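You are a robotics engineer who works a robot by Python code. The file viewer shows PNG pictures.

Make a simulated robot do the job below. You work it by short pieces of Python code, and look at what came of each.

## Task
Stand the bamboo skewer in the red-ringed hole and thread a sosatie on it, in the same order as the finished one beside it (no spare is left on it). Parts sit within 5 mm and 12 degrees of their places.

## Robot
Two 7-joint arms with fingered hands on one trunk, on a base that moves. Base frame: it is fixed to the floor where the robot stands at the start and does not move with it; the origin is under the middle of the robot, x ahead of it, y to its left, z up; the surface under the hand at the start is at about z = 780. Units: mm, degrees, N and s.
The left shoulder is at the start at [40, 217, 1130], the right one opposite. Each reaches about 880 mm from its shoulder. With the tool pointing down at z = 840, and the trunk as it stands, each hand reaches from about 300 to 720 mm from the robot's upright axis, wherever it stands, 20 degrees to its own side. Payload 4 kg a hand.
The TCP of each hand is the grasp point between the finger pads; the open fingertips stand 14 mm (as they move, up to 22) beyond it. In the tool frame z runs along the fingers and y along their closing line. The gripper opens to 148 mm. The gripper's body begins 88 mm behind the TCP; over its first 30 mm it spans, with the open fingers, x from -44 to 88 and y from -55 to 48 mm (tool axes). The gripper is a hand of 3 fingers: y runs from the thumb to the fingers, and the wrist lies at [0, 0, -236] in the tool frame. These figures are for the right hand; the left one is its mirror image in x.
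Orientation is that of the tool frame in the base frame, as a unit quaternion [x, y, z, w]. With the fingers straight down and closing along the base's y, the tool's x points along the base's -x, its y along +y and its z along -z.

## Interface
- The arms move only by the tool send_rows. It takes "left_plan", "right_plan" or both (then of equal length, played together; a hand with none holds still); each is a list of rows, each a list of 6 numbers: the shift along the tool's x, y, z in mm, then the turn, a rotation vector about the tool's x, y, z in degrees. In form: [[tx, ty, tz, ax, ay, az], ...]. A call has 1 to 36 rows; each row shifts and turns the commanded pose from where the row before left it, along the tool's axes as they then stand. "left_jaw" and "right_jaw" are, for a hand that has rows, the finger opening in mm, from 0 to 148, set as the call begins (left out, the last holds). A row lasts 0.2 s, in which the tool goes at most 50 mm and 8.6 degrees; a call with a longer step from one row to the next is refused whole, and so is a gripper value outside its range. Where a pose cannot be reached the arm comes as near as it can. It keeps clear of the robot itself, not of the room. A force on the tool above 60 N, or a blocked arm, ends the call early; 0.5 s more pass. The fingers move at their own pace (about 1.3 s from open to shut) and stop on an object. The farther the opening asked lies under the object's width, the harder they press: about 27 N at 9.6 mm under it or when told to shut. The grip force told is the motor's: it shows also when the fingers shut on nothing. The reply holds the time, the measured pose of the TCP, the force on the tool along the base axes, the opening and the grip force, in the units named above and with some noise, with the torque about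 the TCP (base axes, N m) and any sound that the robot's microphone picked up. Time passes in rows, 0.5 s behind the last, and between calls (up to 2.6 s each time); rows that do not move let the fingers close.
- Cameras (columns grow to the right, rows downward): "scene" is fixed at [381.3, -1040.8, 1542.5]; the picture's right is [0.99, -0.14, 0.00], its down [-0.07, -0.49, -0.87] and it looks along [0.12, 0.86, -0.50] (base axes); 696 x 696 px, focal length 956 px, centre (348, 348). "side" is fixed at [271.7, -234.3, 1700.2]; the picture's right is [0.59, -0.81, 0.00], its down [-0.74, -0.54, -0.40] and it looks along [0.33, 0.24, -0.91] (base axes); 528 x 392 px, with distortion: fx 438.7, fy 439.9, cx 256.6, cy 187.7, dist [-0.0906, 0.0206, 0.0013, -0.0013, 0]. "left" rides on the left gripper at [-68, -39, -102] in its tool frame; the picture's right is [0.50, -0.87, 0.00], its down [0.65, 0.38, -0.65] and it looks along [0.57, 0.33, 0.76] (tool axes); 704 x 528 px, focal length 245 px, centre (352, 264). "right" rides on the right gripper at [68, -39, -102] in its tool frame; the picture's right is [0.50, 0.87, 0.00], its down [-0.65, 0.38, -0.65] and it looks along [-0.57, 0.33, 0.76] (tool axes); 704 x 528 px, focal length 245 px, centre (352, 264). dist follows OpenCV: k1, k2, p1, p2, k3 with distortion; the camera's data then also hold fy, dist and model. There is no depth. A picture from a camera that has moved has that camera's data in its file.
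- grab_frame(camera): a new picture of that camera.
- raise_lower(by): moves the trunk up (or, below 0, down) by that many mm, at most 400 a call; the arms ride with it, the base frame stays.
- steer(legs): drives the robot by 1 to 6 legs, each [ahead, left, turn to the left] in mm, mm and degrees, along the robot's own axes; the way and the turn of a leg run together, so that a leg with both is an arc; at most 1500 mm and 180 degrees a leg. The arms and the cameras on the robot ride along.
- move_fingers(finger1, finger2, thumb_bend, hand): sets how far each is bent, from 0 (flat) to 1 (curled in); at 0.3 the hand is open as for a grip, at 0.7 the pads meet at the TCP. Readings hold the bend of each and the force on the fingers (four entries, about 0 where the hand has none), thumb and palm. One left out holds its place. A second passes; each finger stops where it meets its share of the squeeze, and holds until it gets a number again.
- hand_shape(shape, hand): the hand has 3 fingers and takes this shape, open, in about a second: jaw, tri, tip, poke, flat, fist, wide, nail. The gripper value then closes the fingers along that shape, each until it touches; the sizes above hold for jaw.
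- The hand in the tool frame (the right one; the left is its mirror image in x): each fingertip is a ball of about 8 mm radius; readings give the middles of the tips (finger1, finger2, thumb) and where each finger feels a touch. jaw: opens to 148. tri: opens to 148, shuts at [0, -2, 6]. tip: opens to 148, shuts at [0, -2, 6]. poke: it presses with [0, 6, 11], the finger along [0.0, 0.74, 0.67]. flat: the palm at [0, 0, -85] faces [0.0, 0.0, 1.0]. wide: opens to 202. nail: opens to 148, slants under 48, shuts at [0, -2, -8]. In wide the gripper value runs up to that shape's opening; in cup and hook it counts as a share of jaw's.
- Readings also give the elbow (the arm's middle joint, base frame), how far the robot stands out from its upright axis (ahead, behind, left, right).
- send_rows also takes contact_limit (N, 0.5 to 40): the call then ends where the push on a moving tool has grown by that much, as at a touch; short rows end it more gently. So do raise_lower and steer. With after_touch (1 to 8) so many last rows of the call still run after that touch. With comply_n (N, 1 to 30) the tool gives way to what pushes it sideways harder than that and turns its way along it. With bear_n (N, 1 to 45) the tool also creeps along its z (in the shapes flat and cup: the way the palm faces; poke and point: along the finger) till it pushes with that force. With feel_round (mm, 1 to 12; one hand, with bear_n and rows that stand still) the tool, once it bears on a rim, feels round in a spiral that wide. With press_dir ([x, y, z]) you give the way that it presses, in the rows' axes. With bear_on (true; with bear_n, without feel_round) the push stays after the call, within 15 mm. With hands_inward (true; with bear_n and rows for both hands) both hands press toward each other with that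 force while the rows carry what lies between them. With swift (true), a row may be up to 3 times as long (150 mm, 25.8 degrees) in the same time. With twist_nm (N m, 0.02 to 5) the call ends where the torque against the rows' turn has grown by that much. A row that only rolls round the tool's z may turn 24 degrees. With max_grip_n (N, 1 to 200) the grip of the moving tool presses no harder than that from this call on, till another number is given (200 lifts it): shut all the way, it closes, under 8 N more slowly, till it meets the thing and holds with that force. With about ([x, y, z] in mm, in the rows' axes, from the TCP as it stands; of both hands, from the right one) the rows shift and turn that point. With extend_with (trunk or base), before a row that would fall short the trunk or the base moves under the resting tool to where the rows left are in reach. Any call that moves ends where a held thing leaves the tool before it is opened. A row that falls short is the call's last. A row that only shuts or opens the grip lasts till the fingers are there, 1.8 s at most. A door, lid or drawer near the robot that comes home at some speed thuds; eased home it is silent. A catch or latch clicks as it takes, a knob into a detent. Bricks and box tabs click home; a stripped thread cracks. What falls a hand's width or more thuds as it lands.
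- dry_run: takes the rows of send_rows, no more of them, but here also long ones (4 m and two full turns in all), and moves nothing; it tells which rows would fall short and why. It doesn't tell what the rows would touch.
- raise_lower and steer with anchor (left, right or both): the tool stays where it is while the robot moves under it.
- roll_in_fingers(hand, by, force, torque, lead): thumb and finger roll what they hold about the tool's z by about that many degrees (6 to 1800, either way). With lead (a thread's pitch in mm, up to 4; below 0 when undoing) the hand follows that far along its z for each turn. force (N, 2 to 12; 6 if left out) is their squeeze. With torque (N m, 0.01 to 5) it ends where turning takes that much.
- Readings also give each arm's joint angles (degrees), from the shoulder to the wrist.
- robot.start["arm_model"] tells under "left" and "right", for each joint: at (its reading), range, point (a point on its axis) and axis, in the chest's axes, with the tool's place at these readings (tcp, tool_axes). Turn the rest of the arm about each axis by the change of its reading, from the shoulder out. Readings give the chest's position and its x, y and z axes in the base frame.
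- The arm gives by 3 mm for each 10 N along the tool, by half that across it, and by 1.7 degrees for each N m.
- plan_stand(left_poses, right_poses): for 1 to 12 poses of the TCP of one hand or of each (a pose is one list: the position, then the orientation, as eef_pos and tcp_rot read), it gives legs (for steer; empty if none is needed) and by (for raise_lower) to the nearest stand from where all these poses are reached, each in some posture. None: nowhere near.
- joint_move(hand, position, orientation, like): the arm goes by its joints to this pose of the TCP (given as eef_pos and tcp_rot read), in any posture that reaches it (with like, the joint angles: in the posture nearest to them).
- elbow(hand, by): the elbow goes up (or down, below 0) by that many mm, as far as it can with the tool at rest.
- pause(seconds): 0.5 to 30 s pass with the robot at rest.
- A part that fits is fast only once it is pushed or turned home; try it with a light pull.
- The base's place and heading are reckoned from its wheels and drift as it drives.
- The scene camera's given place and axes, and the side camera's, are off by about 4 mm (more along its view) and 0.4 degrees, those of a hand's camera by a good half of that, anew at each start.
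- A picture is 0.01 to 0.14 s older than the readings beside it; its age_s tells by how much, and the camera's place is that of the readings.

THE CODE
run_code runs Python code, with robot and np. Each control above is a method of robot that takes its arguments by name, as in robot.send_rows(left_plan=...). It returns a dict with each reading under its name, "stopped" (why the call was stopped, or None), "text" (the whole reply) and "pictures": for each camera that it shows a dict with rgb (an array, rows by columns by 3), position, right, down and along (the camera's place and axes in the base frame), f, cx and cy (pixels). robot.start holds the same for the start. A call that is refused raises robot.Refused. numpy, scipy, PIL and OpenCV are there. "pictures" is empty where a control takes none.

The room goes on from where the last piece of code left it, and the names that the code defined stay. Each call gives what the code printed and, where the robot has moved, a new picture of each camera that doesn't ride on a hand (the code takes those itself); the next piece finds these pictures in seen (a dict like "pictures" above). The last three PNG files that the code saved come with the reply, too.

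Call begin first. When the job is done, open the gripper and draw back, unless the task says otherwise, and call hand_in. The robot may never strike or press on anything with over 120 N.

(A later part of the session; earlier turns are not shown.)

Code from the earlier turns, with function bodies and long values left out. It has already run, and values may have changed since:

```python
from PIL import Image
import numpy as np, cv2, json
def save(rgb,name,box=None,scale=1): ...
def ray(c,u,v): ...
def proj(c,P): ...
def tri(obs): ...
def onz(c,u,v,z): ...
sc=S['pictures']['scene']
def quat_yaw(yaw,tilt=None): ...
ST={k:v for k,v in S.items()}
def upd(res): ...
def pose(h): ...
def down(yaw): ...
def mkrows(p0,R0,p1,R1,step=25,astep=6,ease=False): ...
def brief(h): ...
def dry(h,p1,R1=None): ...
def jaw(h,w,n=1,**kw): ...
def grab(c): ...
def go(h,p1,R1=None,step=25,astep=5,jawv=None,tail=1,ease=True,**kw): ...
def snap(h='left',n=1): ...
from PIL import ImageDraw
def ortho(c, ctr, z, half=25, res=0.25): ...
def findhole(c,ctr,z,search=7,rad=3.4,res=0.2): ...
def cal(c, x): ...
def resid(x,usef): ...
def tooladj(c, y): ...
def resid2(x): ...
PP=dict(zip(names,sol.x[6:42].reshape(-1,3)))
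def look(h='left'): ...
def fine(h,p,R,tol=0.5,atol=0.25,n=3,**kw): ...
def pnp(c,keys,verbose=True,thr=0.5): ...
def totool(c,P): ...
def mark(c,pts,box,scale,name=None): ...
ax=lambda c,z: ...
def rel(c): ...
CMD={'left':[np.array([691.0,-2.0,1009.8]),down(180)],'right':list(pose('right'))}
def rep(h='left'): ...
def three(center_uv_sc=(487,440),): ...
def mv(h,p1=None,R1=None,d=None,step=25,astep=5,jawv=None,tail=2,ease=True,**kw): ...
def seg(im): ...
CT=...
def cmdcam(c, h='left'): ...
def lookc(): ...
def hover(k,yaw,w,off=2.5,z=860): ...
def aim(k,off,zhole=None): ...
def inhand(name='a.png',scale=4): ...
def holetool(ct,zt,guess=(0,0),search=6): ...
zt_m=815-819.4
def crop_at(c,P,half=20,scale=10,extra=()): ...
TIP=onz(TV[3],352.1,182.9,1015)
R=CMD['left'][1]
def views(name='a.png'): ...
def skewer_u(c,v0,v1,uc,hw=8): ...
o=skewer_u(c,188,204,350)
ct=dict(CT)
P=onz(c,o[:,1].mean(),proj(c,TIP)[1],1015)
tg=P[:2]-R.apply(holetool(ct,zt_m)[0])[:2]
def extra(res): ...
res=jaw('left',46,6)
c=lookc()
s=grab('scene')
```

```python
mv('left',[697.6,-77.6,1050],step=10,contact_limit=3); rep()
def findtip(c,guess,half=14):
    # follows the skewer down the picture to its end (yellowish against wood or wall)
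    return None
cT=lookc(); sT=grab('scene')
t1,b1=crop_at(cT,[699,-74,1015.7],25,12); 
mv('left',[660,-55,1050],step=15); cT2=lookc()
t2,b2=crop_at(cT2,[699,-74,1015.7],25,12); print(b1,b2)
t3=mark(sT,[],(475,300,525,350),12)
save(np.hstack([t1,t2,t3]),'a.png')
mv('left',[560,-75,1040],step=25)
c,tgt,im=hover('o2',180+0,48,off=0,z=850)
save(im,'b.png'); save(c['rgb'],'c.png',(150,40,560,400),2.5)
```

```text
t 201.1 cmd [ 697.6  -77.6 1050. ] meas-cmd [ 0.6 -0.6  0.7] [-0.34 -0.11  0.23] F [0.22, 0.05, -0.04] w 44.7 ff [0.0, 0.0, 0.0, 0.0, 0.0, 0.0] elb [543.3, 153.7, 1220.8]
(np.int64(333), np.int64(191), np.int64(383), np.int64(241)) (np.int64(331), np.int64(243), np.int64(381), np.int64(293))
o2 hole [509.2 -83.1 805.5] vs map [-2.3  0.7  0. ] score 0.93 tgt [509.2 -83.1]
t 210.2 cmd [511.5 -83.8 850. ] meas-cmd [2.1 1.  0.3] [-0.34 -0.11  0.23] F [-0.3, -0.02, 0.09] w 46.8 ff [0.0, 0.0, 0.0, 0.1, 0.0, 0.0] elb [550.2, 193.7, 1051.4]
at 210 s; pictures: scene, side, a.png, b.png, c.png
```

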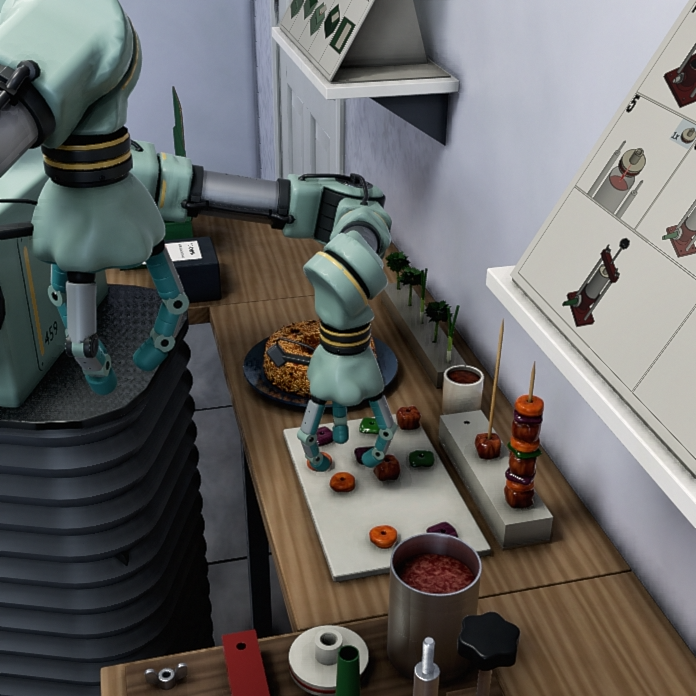

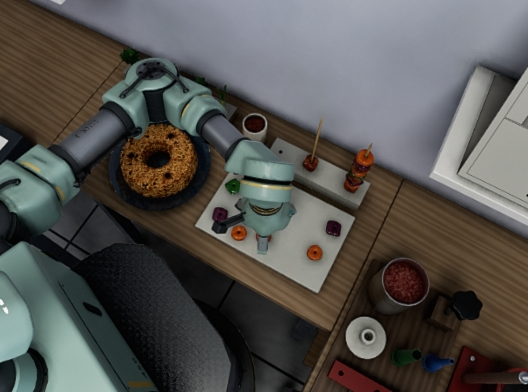

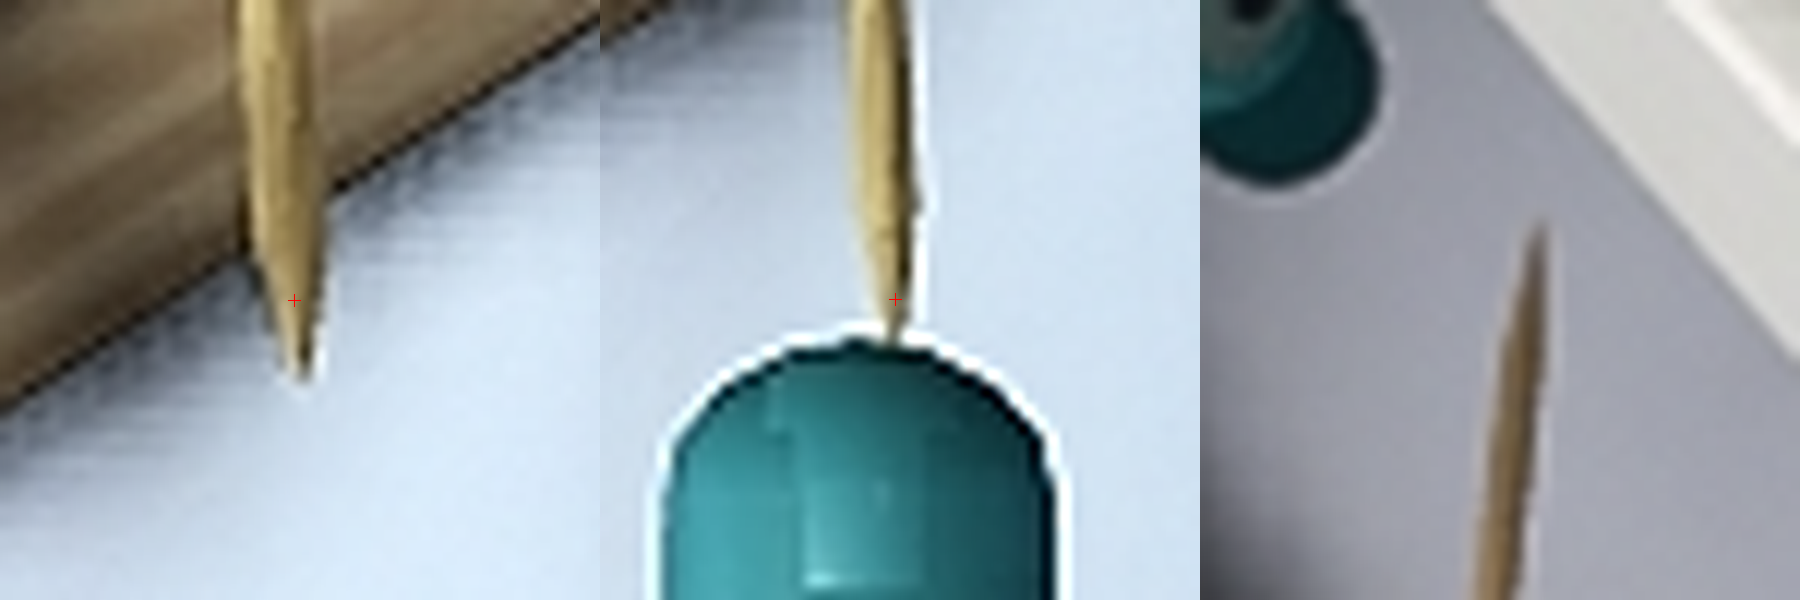

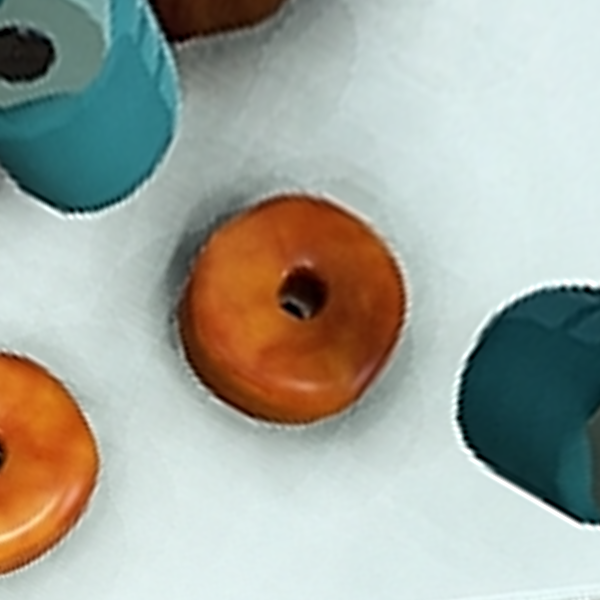

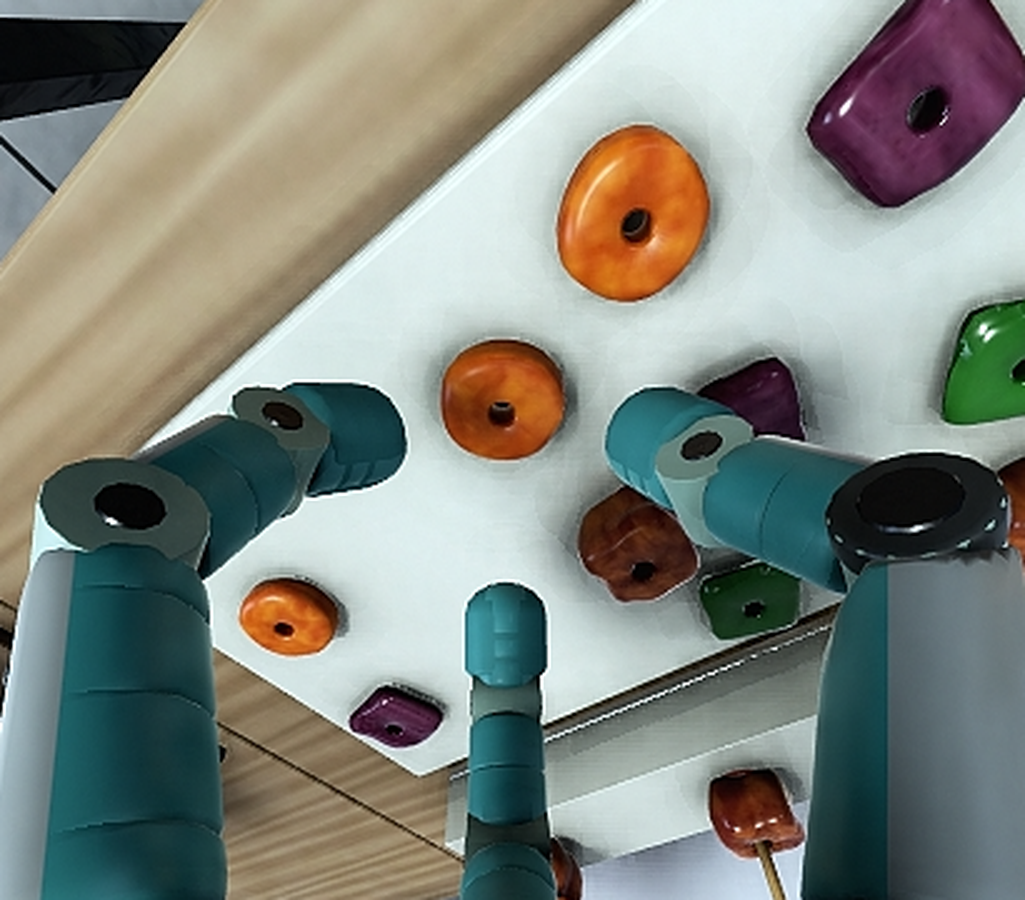

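```python
TIP=onz(cT,333+301/12,191+381/12,1015.7); print('tip',TIP, onz(cT2,331+294/12,243+348/12,1015.7))
def descend_grip(xy,yaw,zfloor=803,zpre=815,force=5,back=0.4,w=10):
    mv('left',[xy[0],xy[1],CMD['left'][0][2]-10],down(yaw),step=10)
    res=mv('left',[xy[0],xy[1],zpre],step=5,contact_limit=2,tail=0)
    if res['stopped']: rep(); return None
    res=mv('left',[xy[0],xy[1],zfloor],step=0.8,ease=False,contact_limit=1.5); rep(); print(ST.get('left_touch') if 'left_touch' in res else None)
    return res
res=descend_grip([510.2,-83.4],170)
c0=inhand(); save(mark(c0,[],(270,170,440,320),5),'a.png')
```

```text
tip [ 703.42  -76.06 1015.7 ] [ 702.51  -76.07 1015.7 ]
STOPPED: stopped in row 13 (left hand): the force on the tool changed by as much as was asked; the commanded pose now lies on the row's line, as far along as the tool got
t 216.6 cmd [510.2 -83.4 806.7] meas-cmd [0.  0.8 0. ] [-0.1   0.12  0.36] F [-0.49, -0.4, -0.31] w 47.4 ff [0.5, 0.0, 0.0, 0.0, 0.0, 0.0] elb [547.6, 196.4, 1030.2]
[[-28.0, 15.4, 14.9], None, None]
at 217 s; pictures: scene, side, a.png
```

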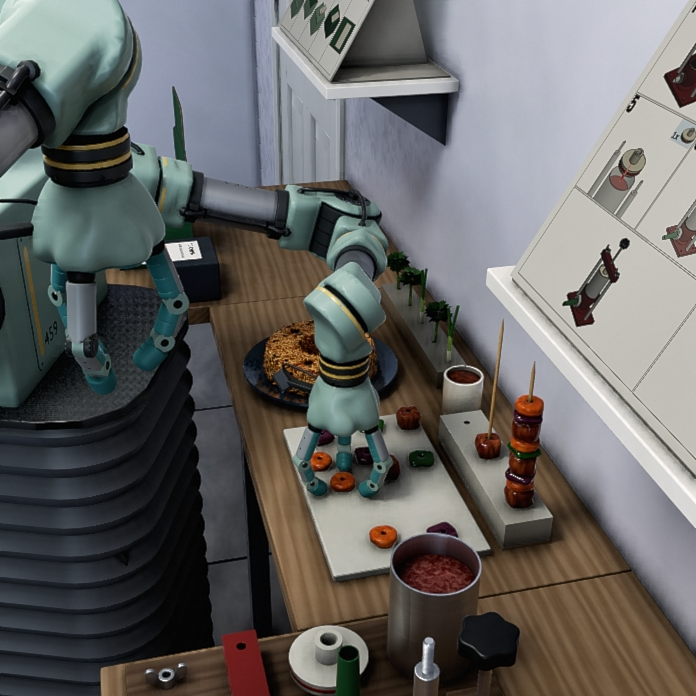

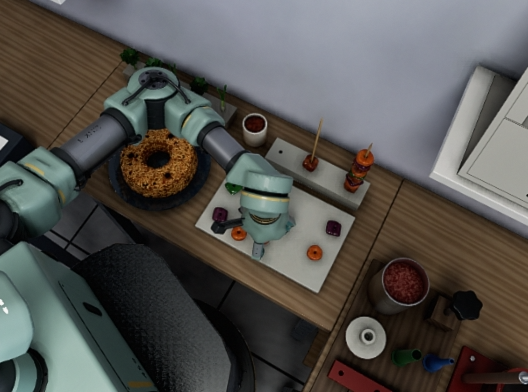

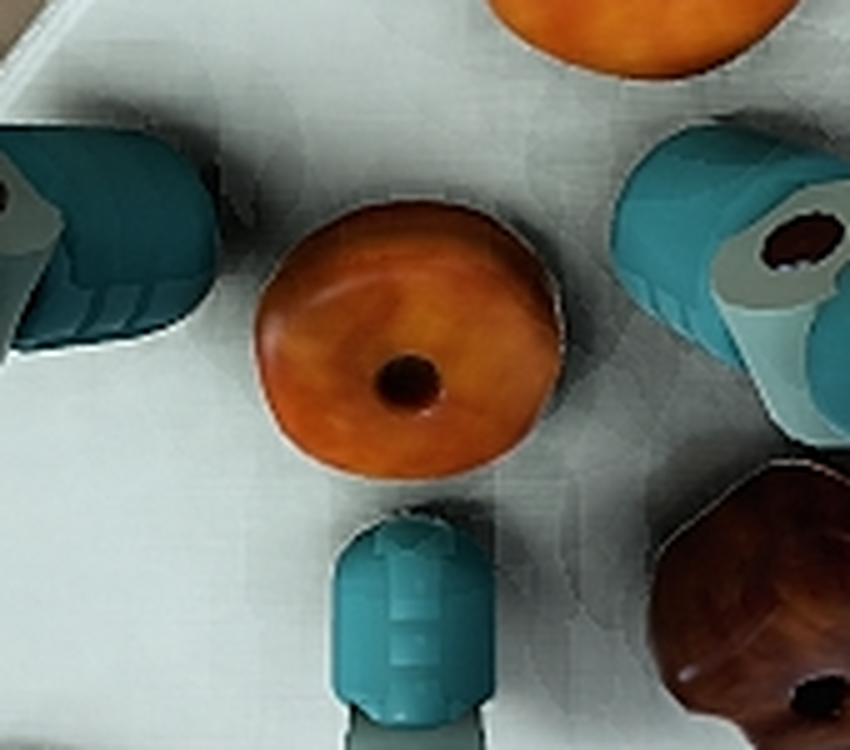

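```python
def grip_lift(force=5,back=0.6,w=10,**kw):
    c0=inhand()
    if back: mv('left',d=[0,0,back],tail=1)
    res=jaw('left',w,8,max_grip_n=force,**kw); rep(); print(ST['left_fingertips'],res.get('left_touch'))
    c1=inhand(); zg=CMD['left'][0][2]
    res=mv('left',d=[0,0,10],step=3,tail=0)
    if not res['stopped']: res=mv('left',d=[0,0,45],step=10)
    rep(); print(res.get('left_touch'))
    c2=inhand()
    save(np.hstack([mark(x,[],(290,180,415,300),5) for x in (c0,c1,c2)]),'a.png')
    return zg,c1,c2
zg,c1,c2=grip_lift()
zt=zg-805.3; print(zt,holetool(c1,zt),holetool(c2,zt))
save(grab('scene')['rgb'],'b.png',(280,380,420,510),5)
```

```text
t 220.3 cmd [510.2 -83.4 807.3] meas-cmd [ 1.9 -0.4  0.6] [0.01 0.11 0.36] F [-0.19, 0.02, 0.2] w 29.6 ff [4.3, 4.1, 0.1, 0.0, 4.2, 0.0] elb [547.4, 197.8, 1033.2]
[[-20.6, 10.5, 6.0], [19.6, 11.4, 5.3], [0.1, -20.1, 4.3]] [[-15.5, 6.4, 6.3], [14.7, 6.8, 4.9], [0.0, -16.4, 5.9]]
t 224.4 cmd [510.2 -83.4 862.3] meas-cmd [ 0.5 -0.6  1.3] [0.01 0.11 0.36] F [0.13, 0.31, -0.07] w 30.3 ff [3.8, 3.4, 0.0, 0.0, 4.7, 0.1] elb [553.8, 194.6, 1067.1]
[[-15.9, 7.4, 6.2], [15.2, 7.0, 5.4], [0.2, -15.4, 4.7]]
2.0000000000001137 (array([-0.9, -0.5,  2. ]), np.float64(1.0706497697626425)) (array([-1.1, -0.9,  2. ]), np.float64(1.3347466326834132))
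at 225 s; pictures: scene, side, a.png, b.png
```

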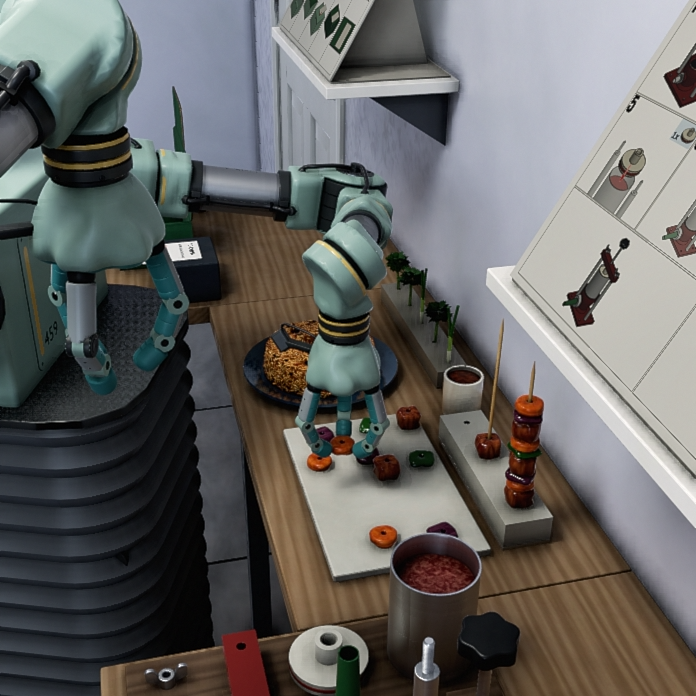

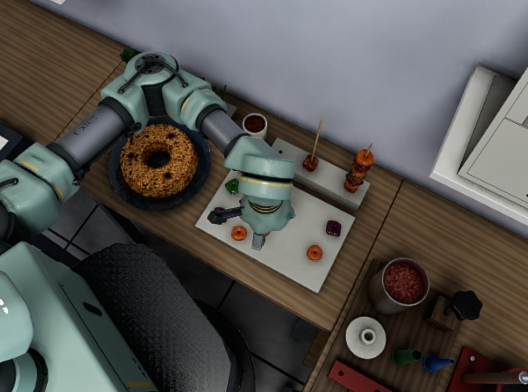

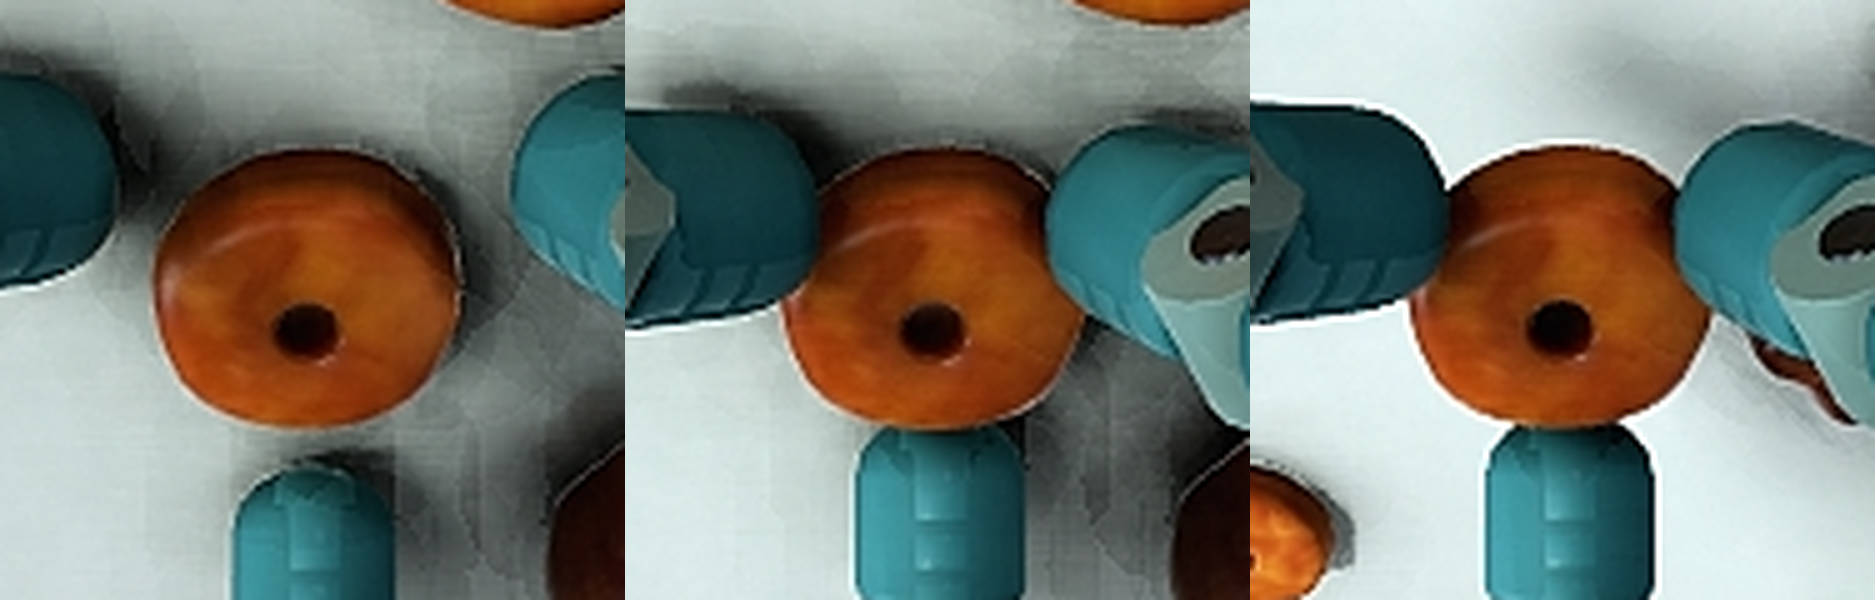

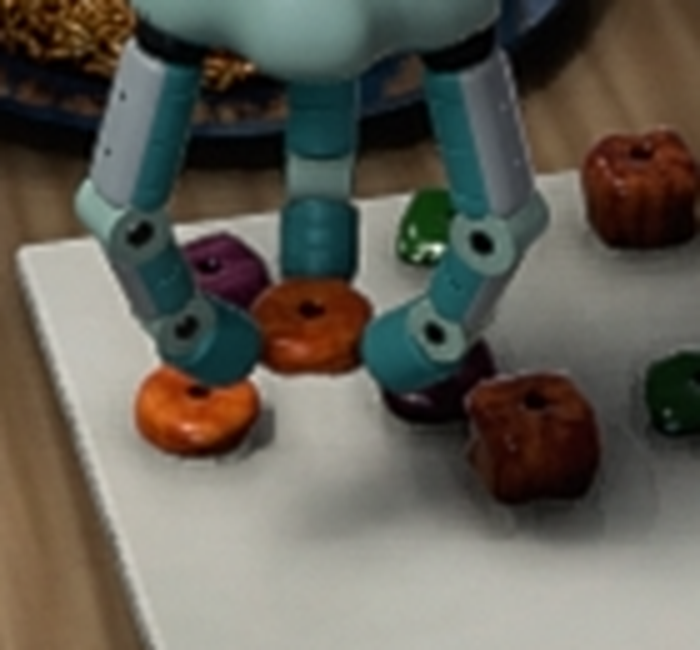

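```python
ZTIP=1015.7
def carry(zlook=1072):
    p=CMD['left'][0]
    mid=[min(p[0],600),np.clip(p[1],-110,-40),1000]
    mv('left',mid,down(180),step=20,tail=0)
    mv('left',[620,-76,zlook],step=20,tail=0)
    mv('left',[TIP[0],TIP[1],zlook],step=15); rep()
    c=lookc(); s=grab('scene')
    t1,b1=crop_at(c,TIP,20,12); ct=dict(CT); ct['rgb']=c['rgb']
    H=holetool(ct,zt)[0]; t2,b2=crop_at(ct,H,20,12)
    t3=mark(s,[],(480,300,520,340),12)
    print('box tip',b1,'box hole',b2,'H',H)
    save(np.hstack([t1,t2,t3]),'a.png'); return c,ct,H,b1,b2
c,ct,H,b1,b2=carry()
```

```text
t 232.7 cmd [ 703.42  -76.06 1072.  ] meas-cmd [0.78 0.36 1.3 ] [-0.23 -0.11  0.11] F [0.57, -0.29, -0.16] w 30.5 ff [3.4, 4.1, 0.0, 0.0, 4.9, 0.0] elb [541.9, 147.0, 1239.9]
box tip (np.int64(331), np.int64(181), np.int64(371), np.int64(221)) box hole (np.int64(331), np.int64(226), np.int64(371), np.int64(266)) H [-1.1 -0.5  2. ]
at 233 s; pictures: scene, side, a.png
```

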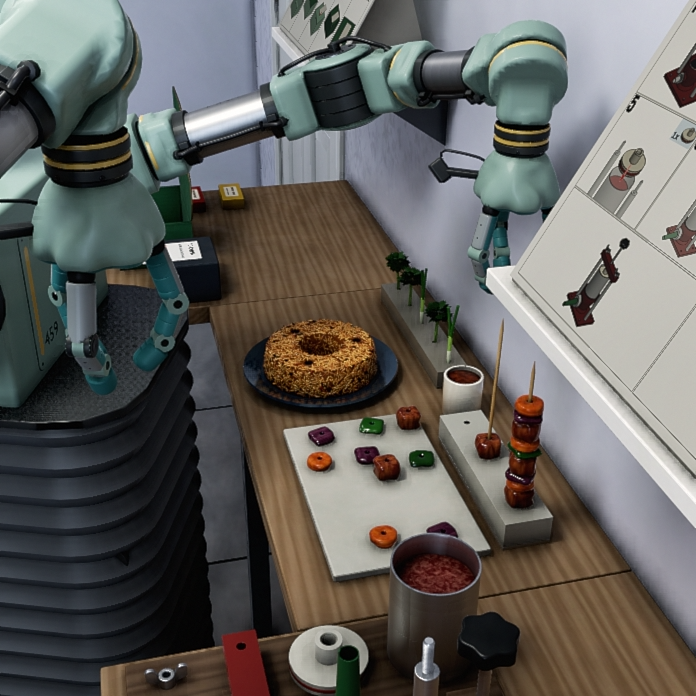

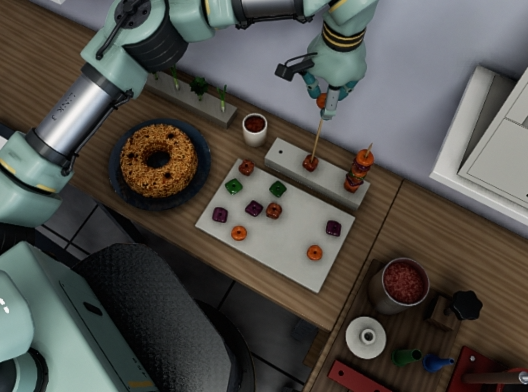

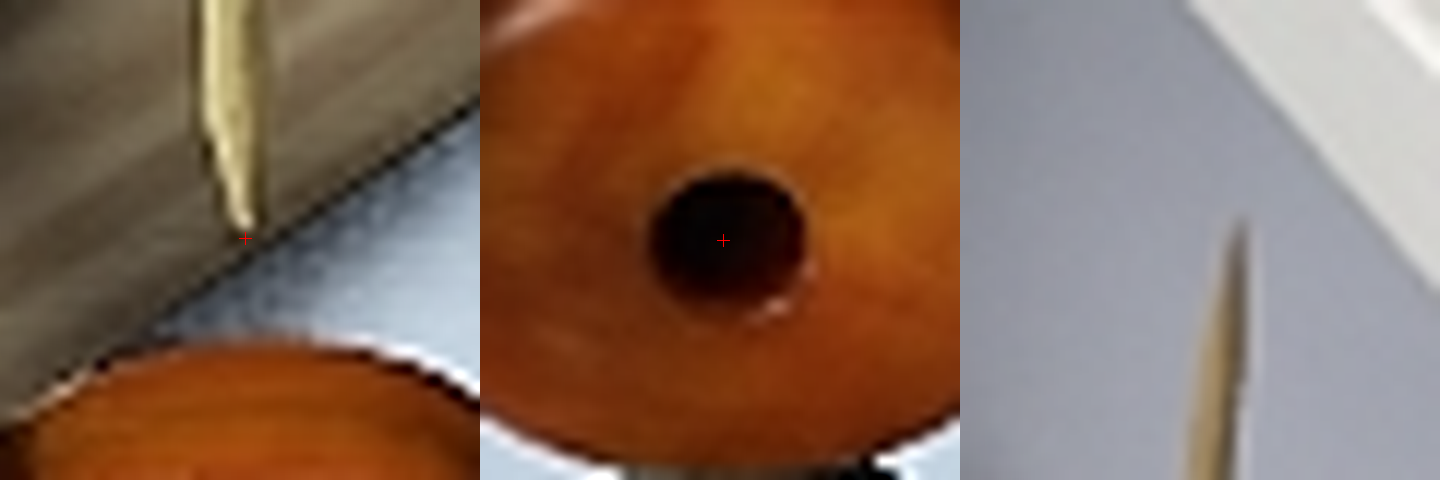

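```python
def thread_on(c,ct,tipuv,holeuv,zbot,depth=16,bias=0.5):
    global TIP,HT
    TIP=onz(c,*tipuv,ZTIP); HT=onz(ct,*holeuv,zt)+bias*np.array([0.87,0.5,0])
    tg=TIP[:2]-CMD['left'][1].apply(HT)[:2]; print('tip',TIP,'hole',HT,'tg',tg)
    mv('left',[tg[0],tg[1],ZTIP+zbot+5],step=6); rep()
    cA=lookc(); sA=grab('scene')
    res=mv('left',d=[0,0,-5-depth],step=1.2,ease=False,contact_limit=1.5); rep()
    cB=lookc(); sB=grab('scene')
    save(np.hstack([mark(cA,[],(302,170,402,310),4),mark(sA,[],(470,280,530,350),8),mark(cB,[],(302,170,402,310),4),mark(sB,[],(470,280,530,350),8)]),'a.png')
    return res
res=thread_on(c,ct,(331+245/12,181+234/12),(331+250/12,226+243/12),zbot=15.3,depth=20)
```

```text
tip [ 703.18  -75.95 1015.7 ] hole [-0.4  -0.42  2.  ] tg [703.58 -76.37]
t 236.0 cmd [ 703.58  -76.37 1036.  ] meas-cmd [1.02 1.27 0.7 ] [-0.23 -0.11  0.11] F [-0.04, 0.15, -0.09] w 29.7 ff [3.8, 3.9, 0.0, 0.0, 5.1, 0.0] elb [545.3, 154.5, 1215.4]
t 241.3 cmd [ 703.58  -76.37 1011.  ] meas-cmd [1.42 1.37 0.8 ] [-0.23 -0.11  0.11] F [0.01, 0.47, 0.21] w 29.9 ff [3.7, 3.7, 0.0, 0.1, 4.4, 0.1] elb [553.4, 156.3, 1197.9]
at 242 s; pictures: scene, side, a.png
```

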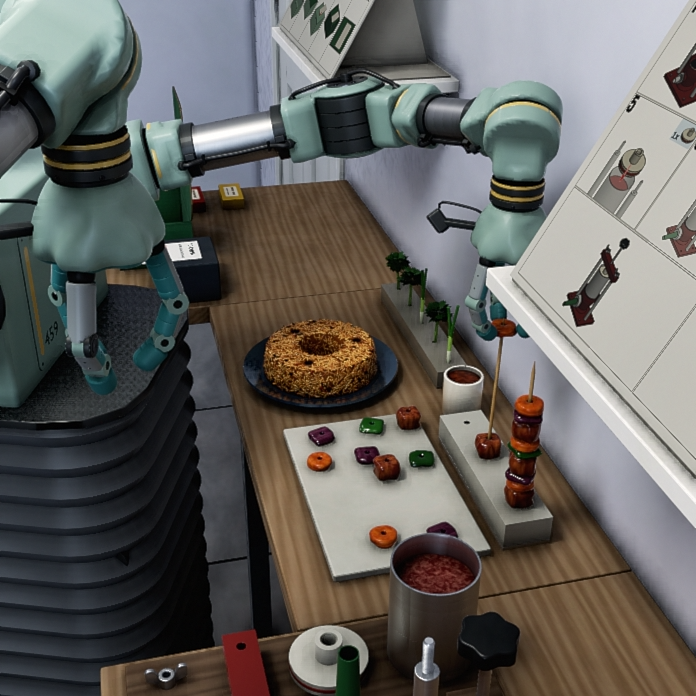

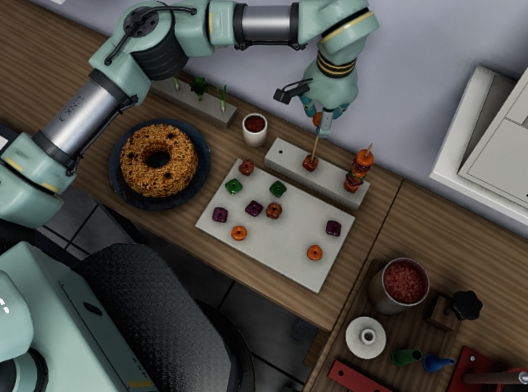

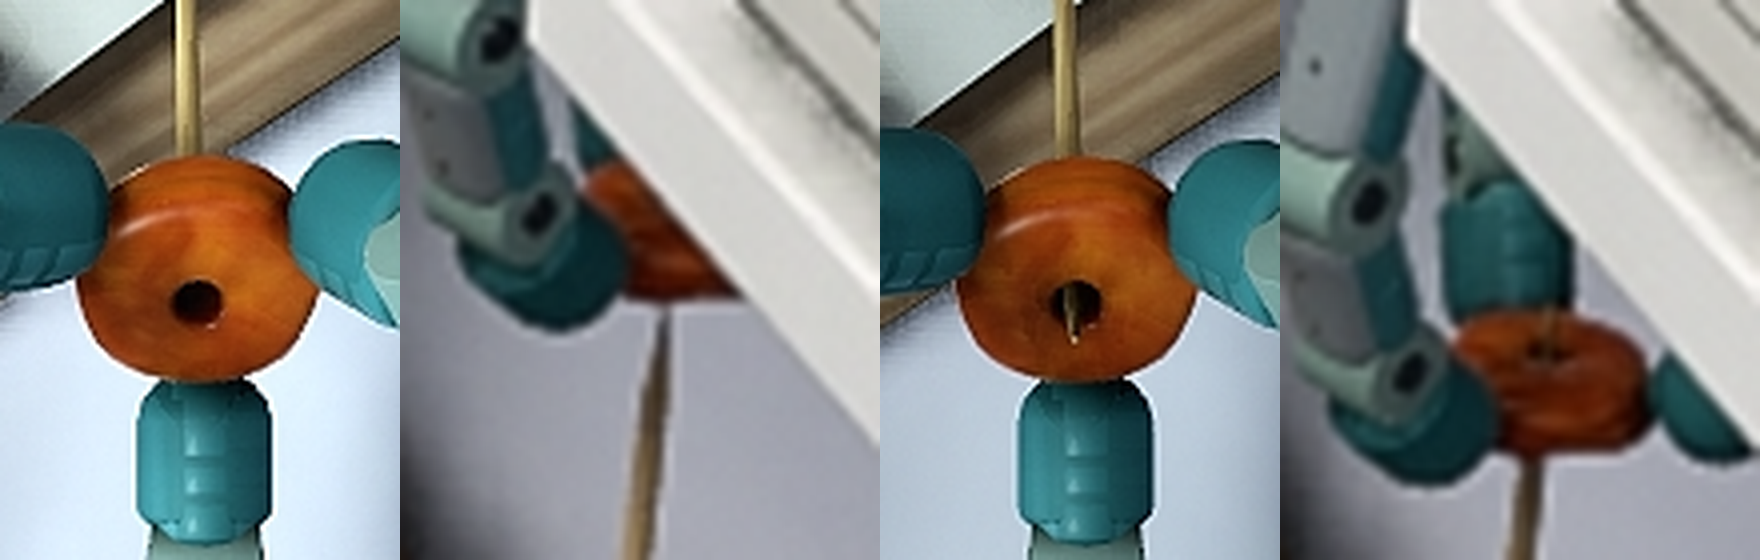

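```python
FOOT=np.array([697.6,-77.8,821.5])
def on_skewer(z,zmid):
    f=(z-zmid-FOOT[2])/(ZTIP-FOOT[2]); xy=FOOT[:2]+f*(TIP[:2]-FOOT[:2])-CMD['left'][1].apply(HT)[:2]
    return [xy[0],xy[1],z]
def slide_release(zend,zmid,w=46,zslow=8,limit=1.5):
    res=None
    if CMD['left'][0][2]>zend+zslow:
        res=mv('left',on_skewer(zend+zslow,zmid),step=4,contact_limit=2,tail=0); rep()
    if res is None or not res['stopped']:
        res=mv('left',on_skewer(zend,zmid),step=1.0,ease=False,contact_limit=limit); rep()
    return res
def release_rise(w=46):
    cA=lookc(); sA=grab('scene')
    res=jaw('left',w,6); print(extra(res)); rep()
    cB=lookc(); sB=grab('scene')
    p=CMD['left'][0]
    res=mv('left',[p[0],p[1],1050],step=10,contact_limit=3); rep()
    cT=lookc(); sT=grab('scene')
    t1,b1=crop_at(cT,TIP,25,12); print('box',b1)
    save(np.hstack([mark(cA,[],(277,130,427,430),2),mark(sA,[],(450,310,546,470),3.75),mark(sT,[],(450,310,546,470),3.75),t1]),'a.png')
    return cT,b1
res=slide_release(933.5,8)
if not res['stopped'] or CMD['left'][0][2]<938: cT,bT=release_rise()
```

```text
!! off by [1.68 2.25 2.5 ]
t 247.5 cmd [701.22 -77.15 941.5 ] meas-cmd [1.68 2.25 2.5 ] [-0.23 -0.11  0.11] F [-0.64, -0.39, -0.31] w 29.3 ff [3.6, 3.5, 0.1, 0.1, 4.7, 0.0] elb [555.3, 168.8, 1148.7]
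t 250.0 cmd [700.99 -77.23 933.5 ] meas-cmd [1.51 1.13 2.1 ] [-0.23 -0.11  0.11] F [-0.48, 0.08, -0.1] w 29.9 ff [4.1, 3.4, 0.1, 0.0, 4.8, 0.0] elb [559.4, 169.0, 1143.2]
[]
t 252.8 cmd [700.99 -77.23 933.5 ] meas-cmd [1.51 1.13 2.1 ] [-0.23 -0.11  0.11] F [0.16, 0.25, 0.04] w 45.2 ff [0.0, 0.1, 0.0, 0.0, 0.1, 0.0] elb [559.4, 169.0, 1143.2]
t 259.0 cmd [ 700.99  -77.23 1050.  ] meas-cmd [2.61 1.43 0.9 ] [-0.23 -0.11  0.  ] F [-0.33, 0.04, 0.45] w 45.2 ff [0.0, 0.1, 0.1, 0.0, 0.0, 0.0] elb [544.6, 150.5, 1225.2]
box (np.int64(330), np.int64(194), np.int64(380), np.int64(244))
at 260 s; pictures: scene, side, a.png
```

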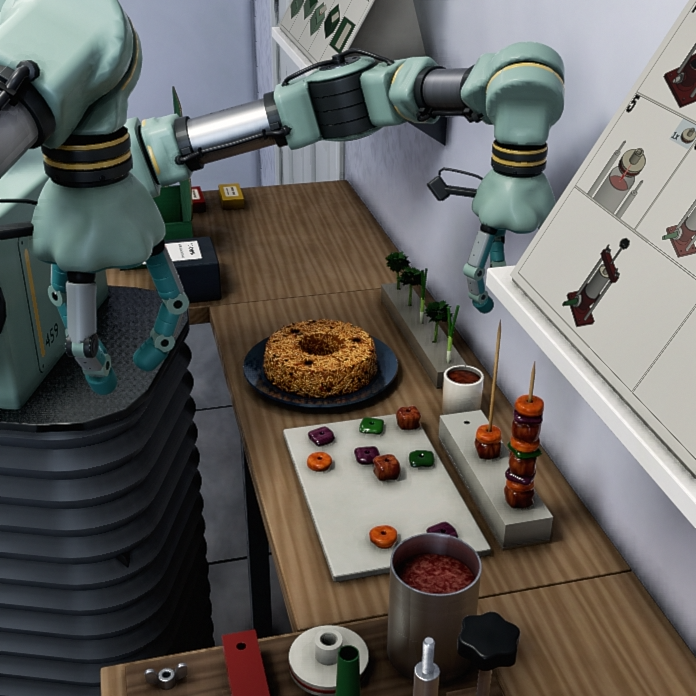

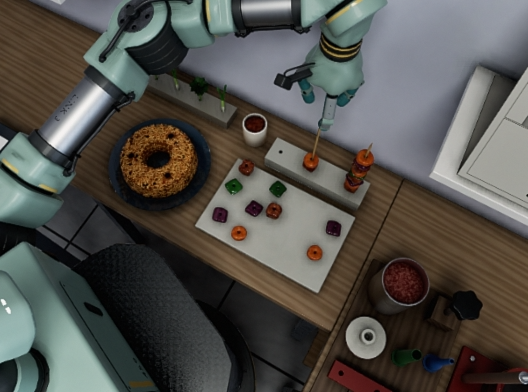

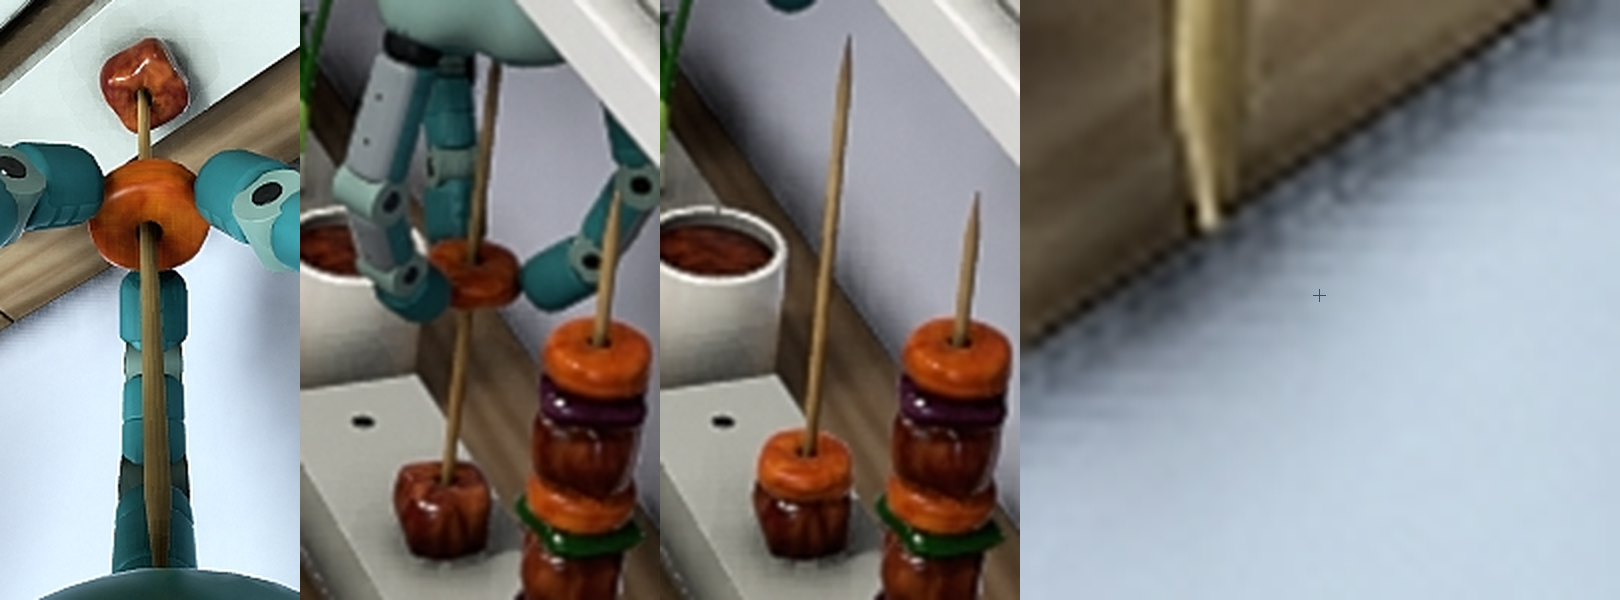

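```python
TIP=onz(cT,330+191/12,194+231/12,ZTIP); print('tip',TIP)
def leave():
    mv('left',[600,-76,1050],step=20,tail=0)
leave()
mv('left',[540,-40,950],down(150),tail=0)
def hover(k,yaw,w,off=2.5,z=850,flat=270):
    R=down(yaw); a=np.radians(flat+yaw); o=-off*np.array([np.cos(a),np.sin(a)]); tgt=PP[k][:2]+o
    mv('left',[tgt[0],tgt[1],885],R,jawv=w,tail=0); mv('left',[tgt[0],tgt[1],z],step=15)
    c=lookc(); P,s,uv=findhole(c,PP[k],PP[k][2],search=6)
    P[:2]+=0.8*R.apply([0.87,0.5,0])[:2]
    print(k,'hole',P,'vs map',P-PP[k],'score',round(s,2),'tgt',P[:2]+o); rep()
    im=Image.fromarray(ortho(c,P,P[2],60,0.2)[0]); d=ImageDraw.Draw(im)
    for az in (30,150,270):
        q=o+(w/2+8)*np.array([np.cos(np.radians(az+yaw)),np.sin(np.radians(az+yaw))]); u,v=300-q[1]/0.2,300-q[0]/0.2
        d.ellipse([u-45,v-45,u+45,v+45],outline='red')
    d.line([295,300,305,300],fill='yellow'); d.line([300,295,300,305],fill='yellow')
    save(np.hstack([np.array(im),mark(c,[],(152,40,552,440),1.5)]),'a.png')
    return c,P[:2]+o
c,tgt=hover('p1',142,48,off=2.0,flat=150)
```

```text
tip [ 697.02  -78.94 1015.7 ]
p1 hole [495.37  19.11 803.24] vs map [-0.8  -1.44  0.  ] score 1.28 tgt [494.62  20.96]
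t 268.3 cmd [495.42  22.41 850.  ] meas-cmd [ 1.88 -0.51 -1.1 ] [-0.25 -0.03  0.3 ] F [-0.02, 0.07, -0.28] w 47.3 ff [0.1, 0.0, 0.0, 0.0, 0.1, 0.0] elb [529.8, 302.2, 1077.5]
at 268 s; pictures: scene, side, a.png
```

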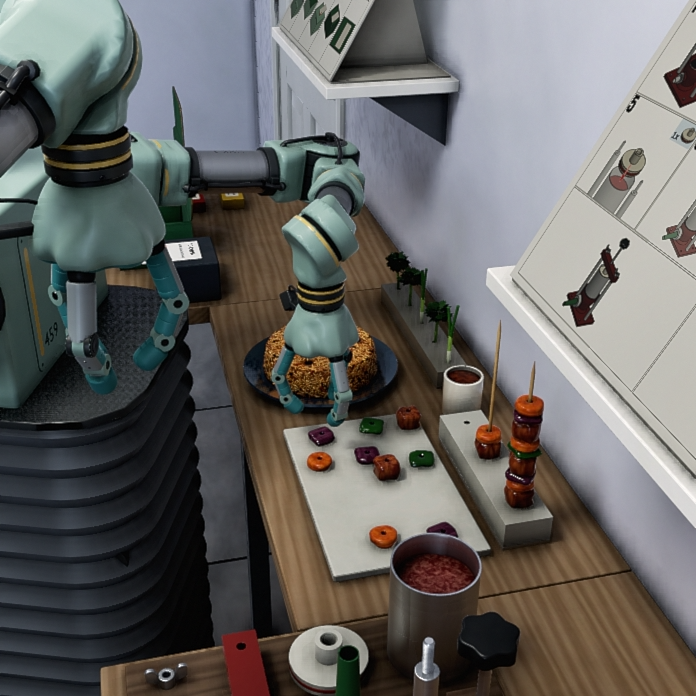

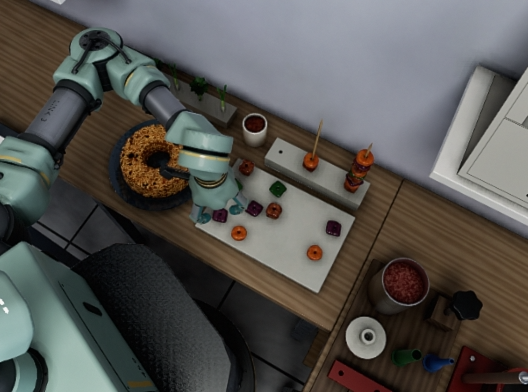

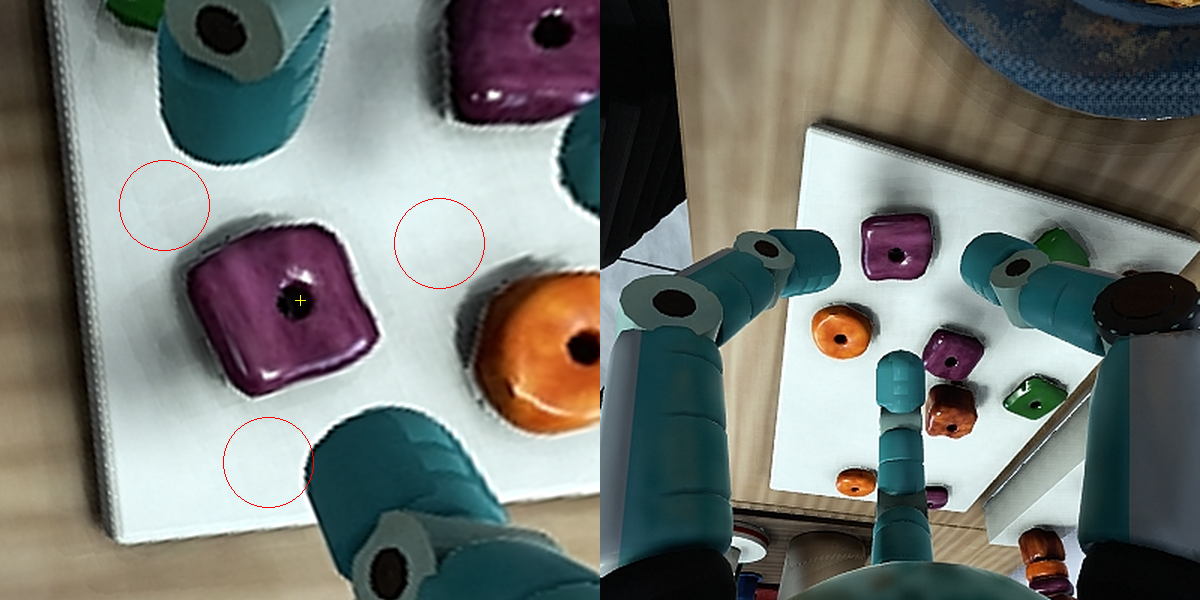

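```python
def grip_lift(force=5,back=0.0,w=10,**kw):
    c0=inhand()
    if back: mv('left',d=[0,0,back],tail=1)
    res=jaw('left',w,8,max_grip_n=force,**kw); rep(); print(ST['left_fingertips'],res.get('left_touch'))
    c1=inhand(); zg=CMD['left'][0][2]
    res=mv('left',d=[0,0,8],step=2,tail=2); rep()
    c2=inhand(); s=grab('scene')
    uv=np.round(proj(sc,CMD['left'][0]+[2,7,-22])).astype(int)
    save(np.hstack([mark(x,[],(290,180,415,300),4) for x in (c0,c1,c2)]+[mark(s,[],(uv[0]-40,uv[1]-30,uv[0]+40,uv[1]+30),8)]),'a.png')
    return zg,c1,c2
res=descend_grip(tgt+[-0.2,0.8],142,zfloor=802)
zg,c1,c2=grip_lift()
zt=zg-802.8; print(zt,holetool(c1,zt),holetool(c2,zt))
```

```text
STOPPED: stopped in row 13 (left hand): the force on the tool changed by as much as was asked; the commanded pose now lies on the row's line, as far along as the tool got
t 274.5 cmd [494.42  21.76 807.5 ] meas-cmd [2.18 1.04 0.  ] [-0.25 -0.03  0.3 ] F [0.11, -0.81, -0.49] w 47.4 ff [0.3, 0.1, 0.0, 0.1, 0.0, 0.0] elb [525.1, 305.1, 1052.1]
[[-27.9, 14.4, 15.1], None, None]
t 277.2 cmd [494.42  21.76 807.5 ] meas-cmd [ 2.18  1.04 -0.1 ] [-0.25 -0.03  0.3 ] F [-0.17, 0.08, 0.54] w 32.2 ff [4.4, 4.5, 0.0, 0.0, 4.5, 0.1] elb [525.1, 305.1, 1052.1]
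[[-20.8, 12.3, 5.9], [19.2, 12.1, 5.3], [0.0, -22.5, 6.0]] [[-17.2, 6.6, 6.9], [14.7, 7.3, 6.0], [-1.7, -18.1, 6.2]]
t 279.4 cmd [494.42  21.76 815.5 ] meas-cmd [ 0.68  0.44 -0.2 ] [-0.25 -0.03  0.3 ] F [-0.43, -0.03, -0.03] w 31.7 ff [4.1, 3.9, 0.0, 0.0, 4.5, 0.1] elb [527.9, 304.1, 1056.4]
4.7000000000000455 (array([2.3, 0.5, 4.7]), np.float64(1.2501369281072732)) (array([2.3, 0.5, 4.7]), np.float64(1.3084714333442458))
at 280 s; pictures: scene, side
```

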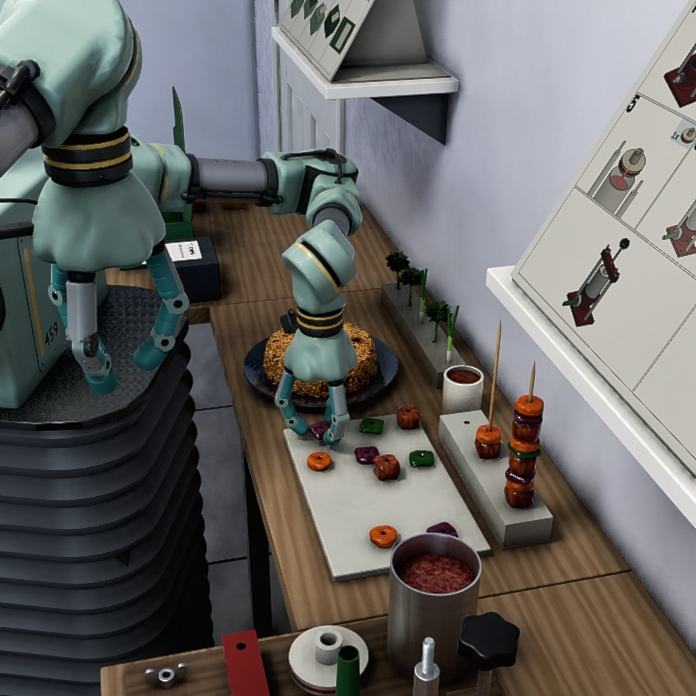

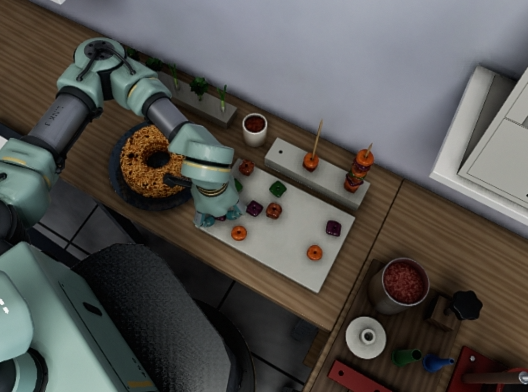

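```python
import os
print(os.listdir('.'), Image.open('a.png').size)
c3=inhand(); s=grab('scene')
save(np.hstack([mark(x,[],(290,180,415,300),4) for x in (c1,c2,c3)]+[mark(s,[],(280,400,360,460),8)]),'g1.png')
rep(); print(holetool(c3,zt))
```

```text
['now.json', '.link', '.new', 'a.png', '.mark', 'c.png', '.shown', 'printed.txt', 'pics', 'b.png'] (2140, 480)
t 280.4 cmd [494.42  21.76 815.5 ] meas-cmd [ 0.58  0.34 -0.3 ] [-0.25 -0.03  0.3 ] F [0.13, 0.04, -0.37] w 31.7 ff [4.1, 3.8, 0.0, 0.1, 4.6, 0.0] elb [526.7, 302.2, 1053.6]
(array([2.3, 0.5, 4.7]), np.float64(1.2871323005102107))
at 280 s; pictures: scene, side
```

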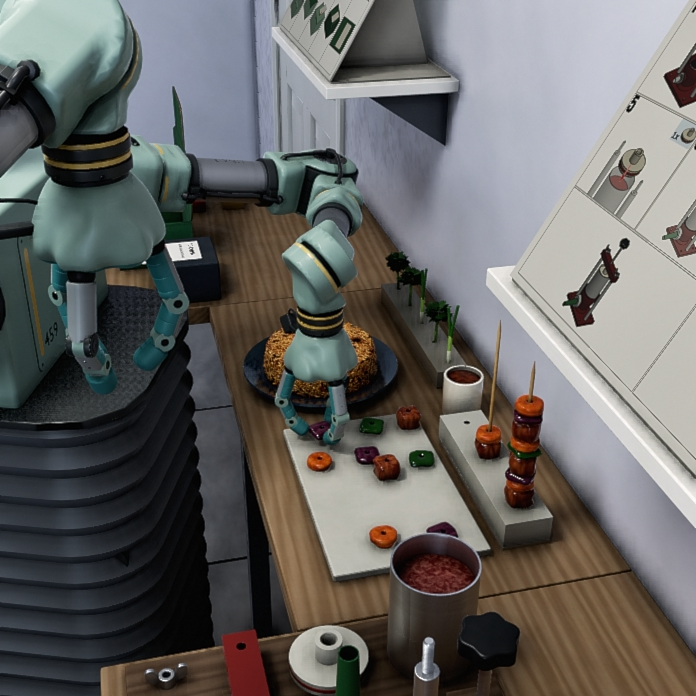

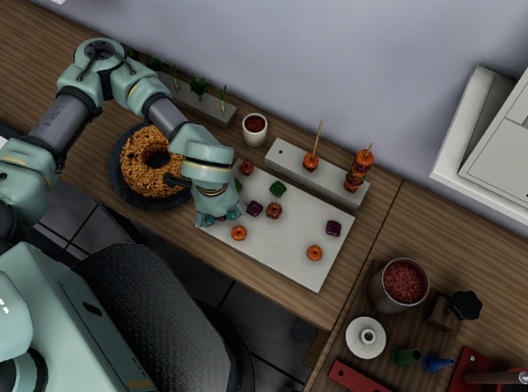

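```python
def save(rgb,name,box=None,scale=1):
    im=Image.fromarray(np.asarray(rgb).astype(np.uint8))
    if box: im=im.crop(box)
    scale=min(scale,1900/max(im.size))
    if scale!=1: im=im.resize((int(im.width*scale),int(im.height*scale)),Image.LANCZOS)
    im.save(name)
save(np.hstack([mark(x,[],(290,180,415,300),4) for x in (c1,c2,c3)]+[mark(s,[],(280,400,360,460),8)]),'a.png')
```

```text
at 280 s; pictures: a.png
```

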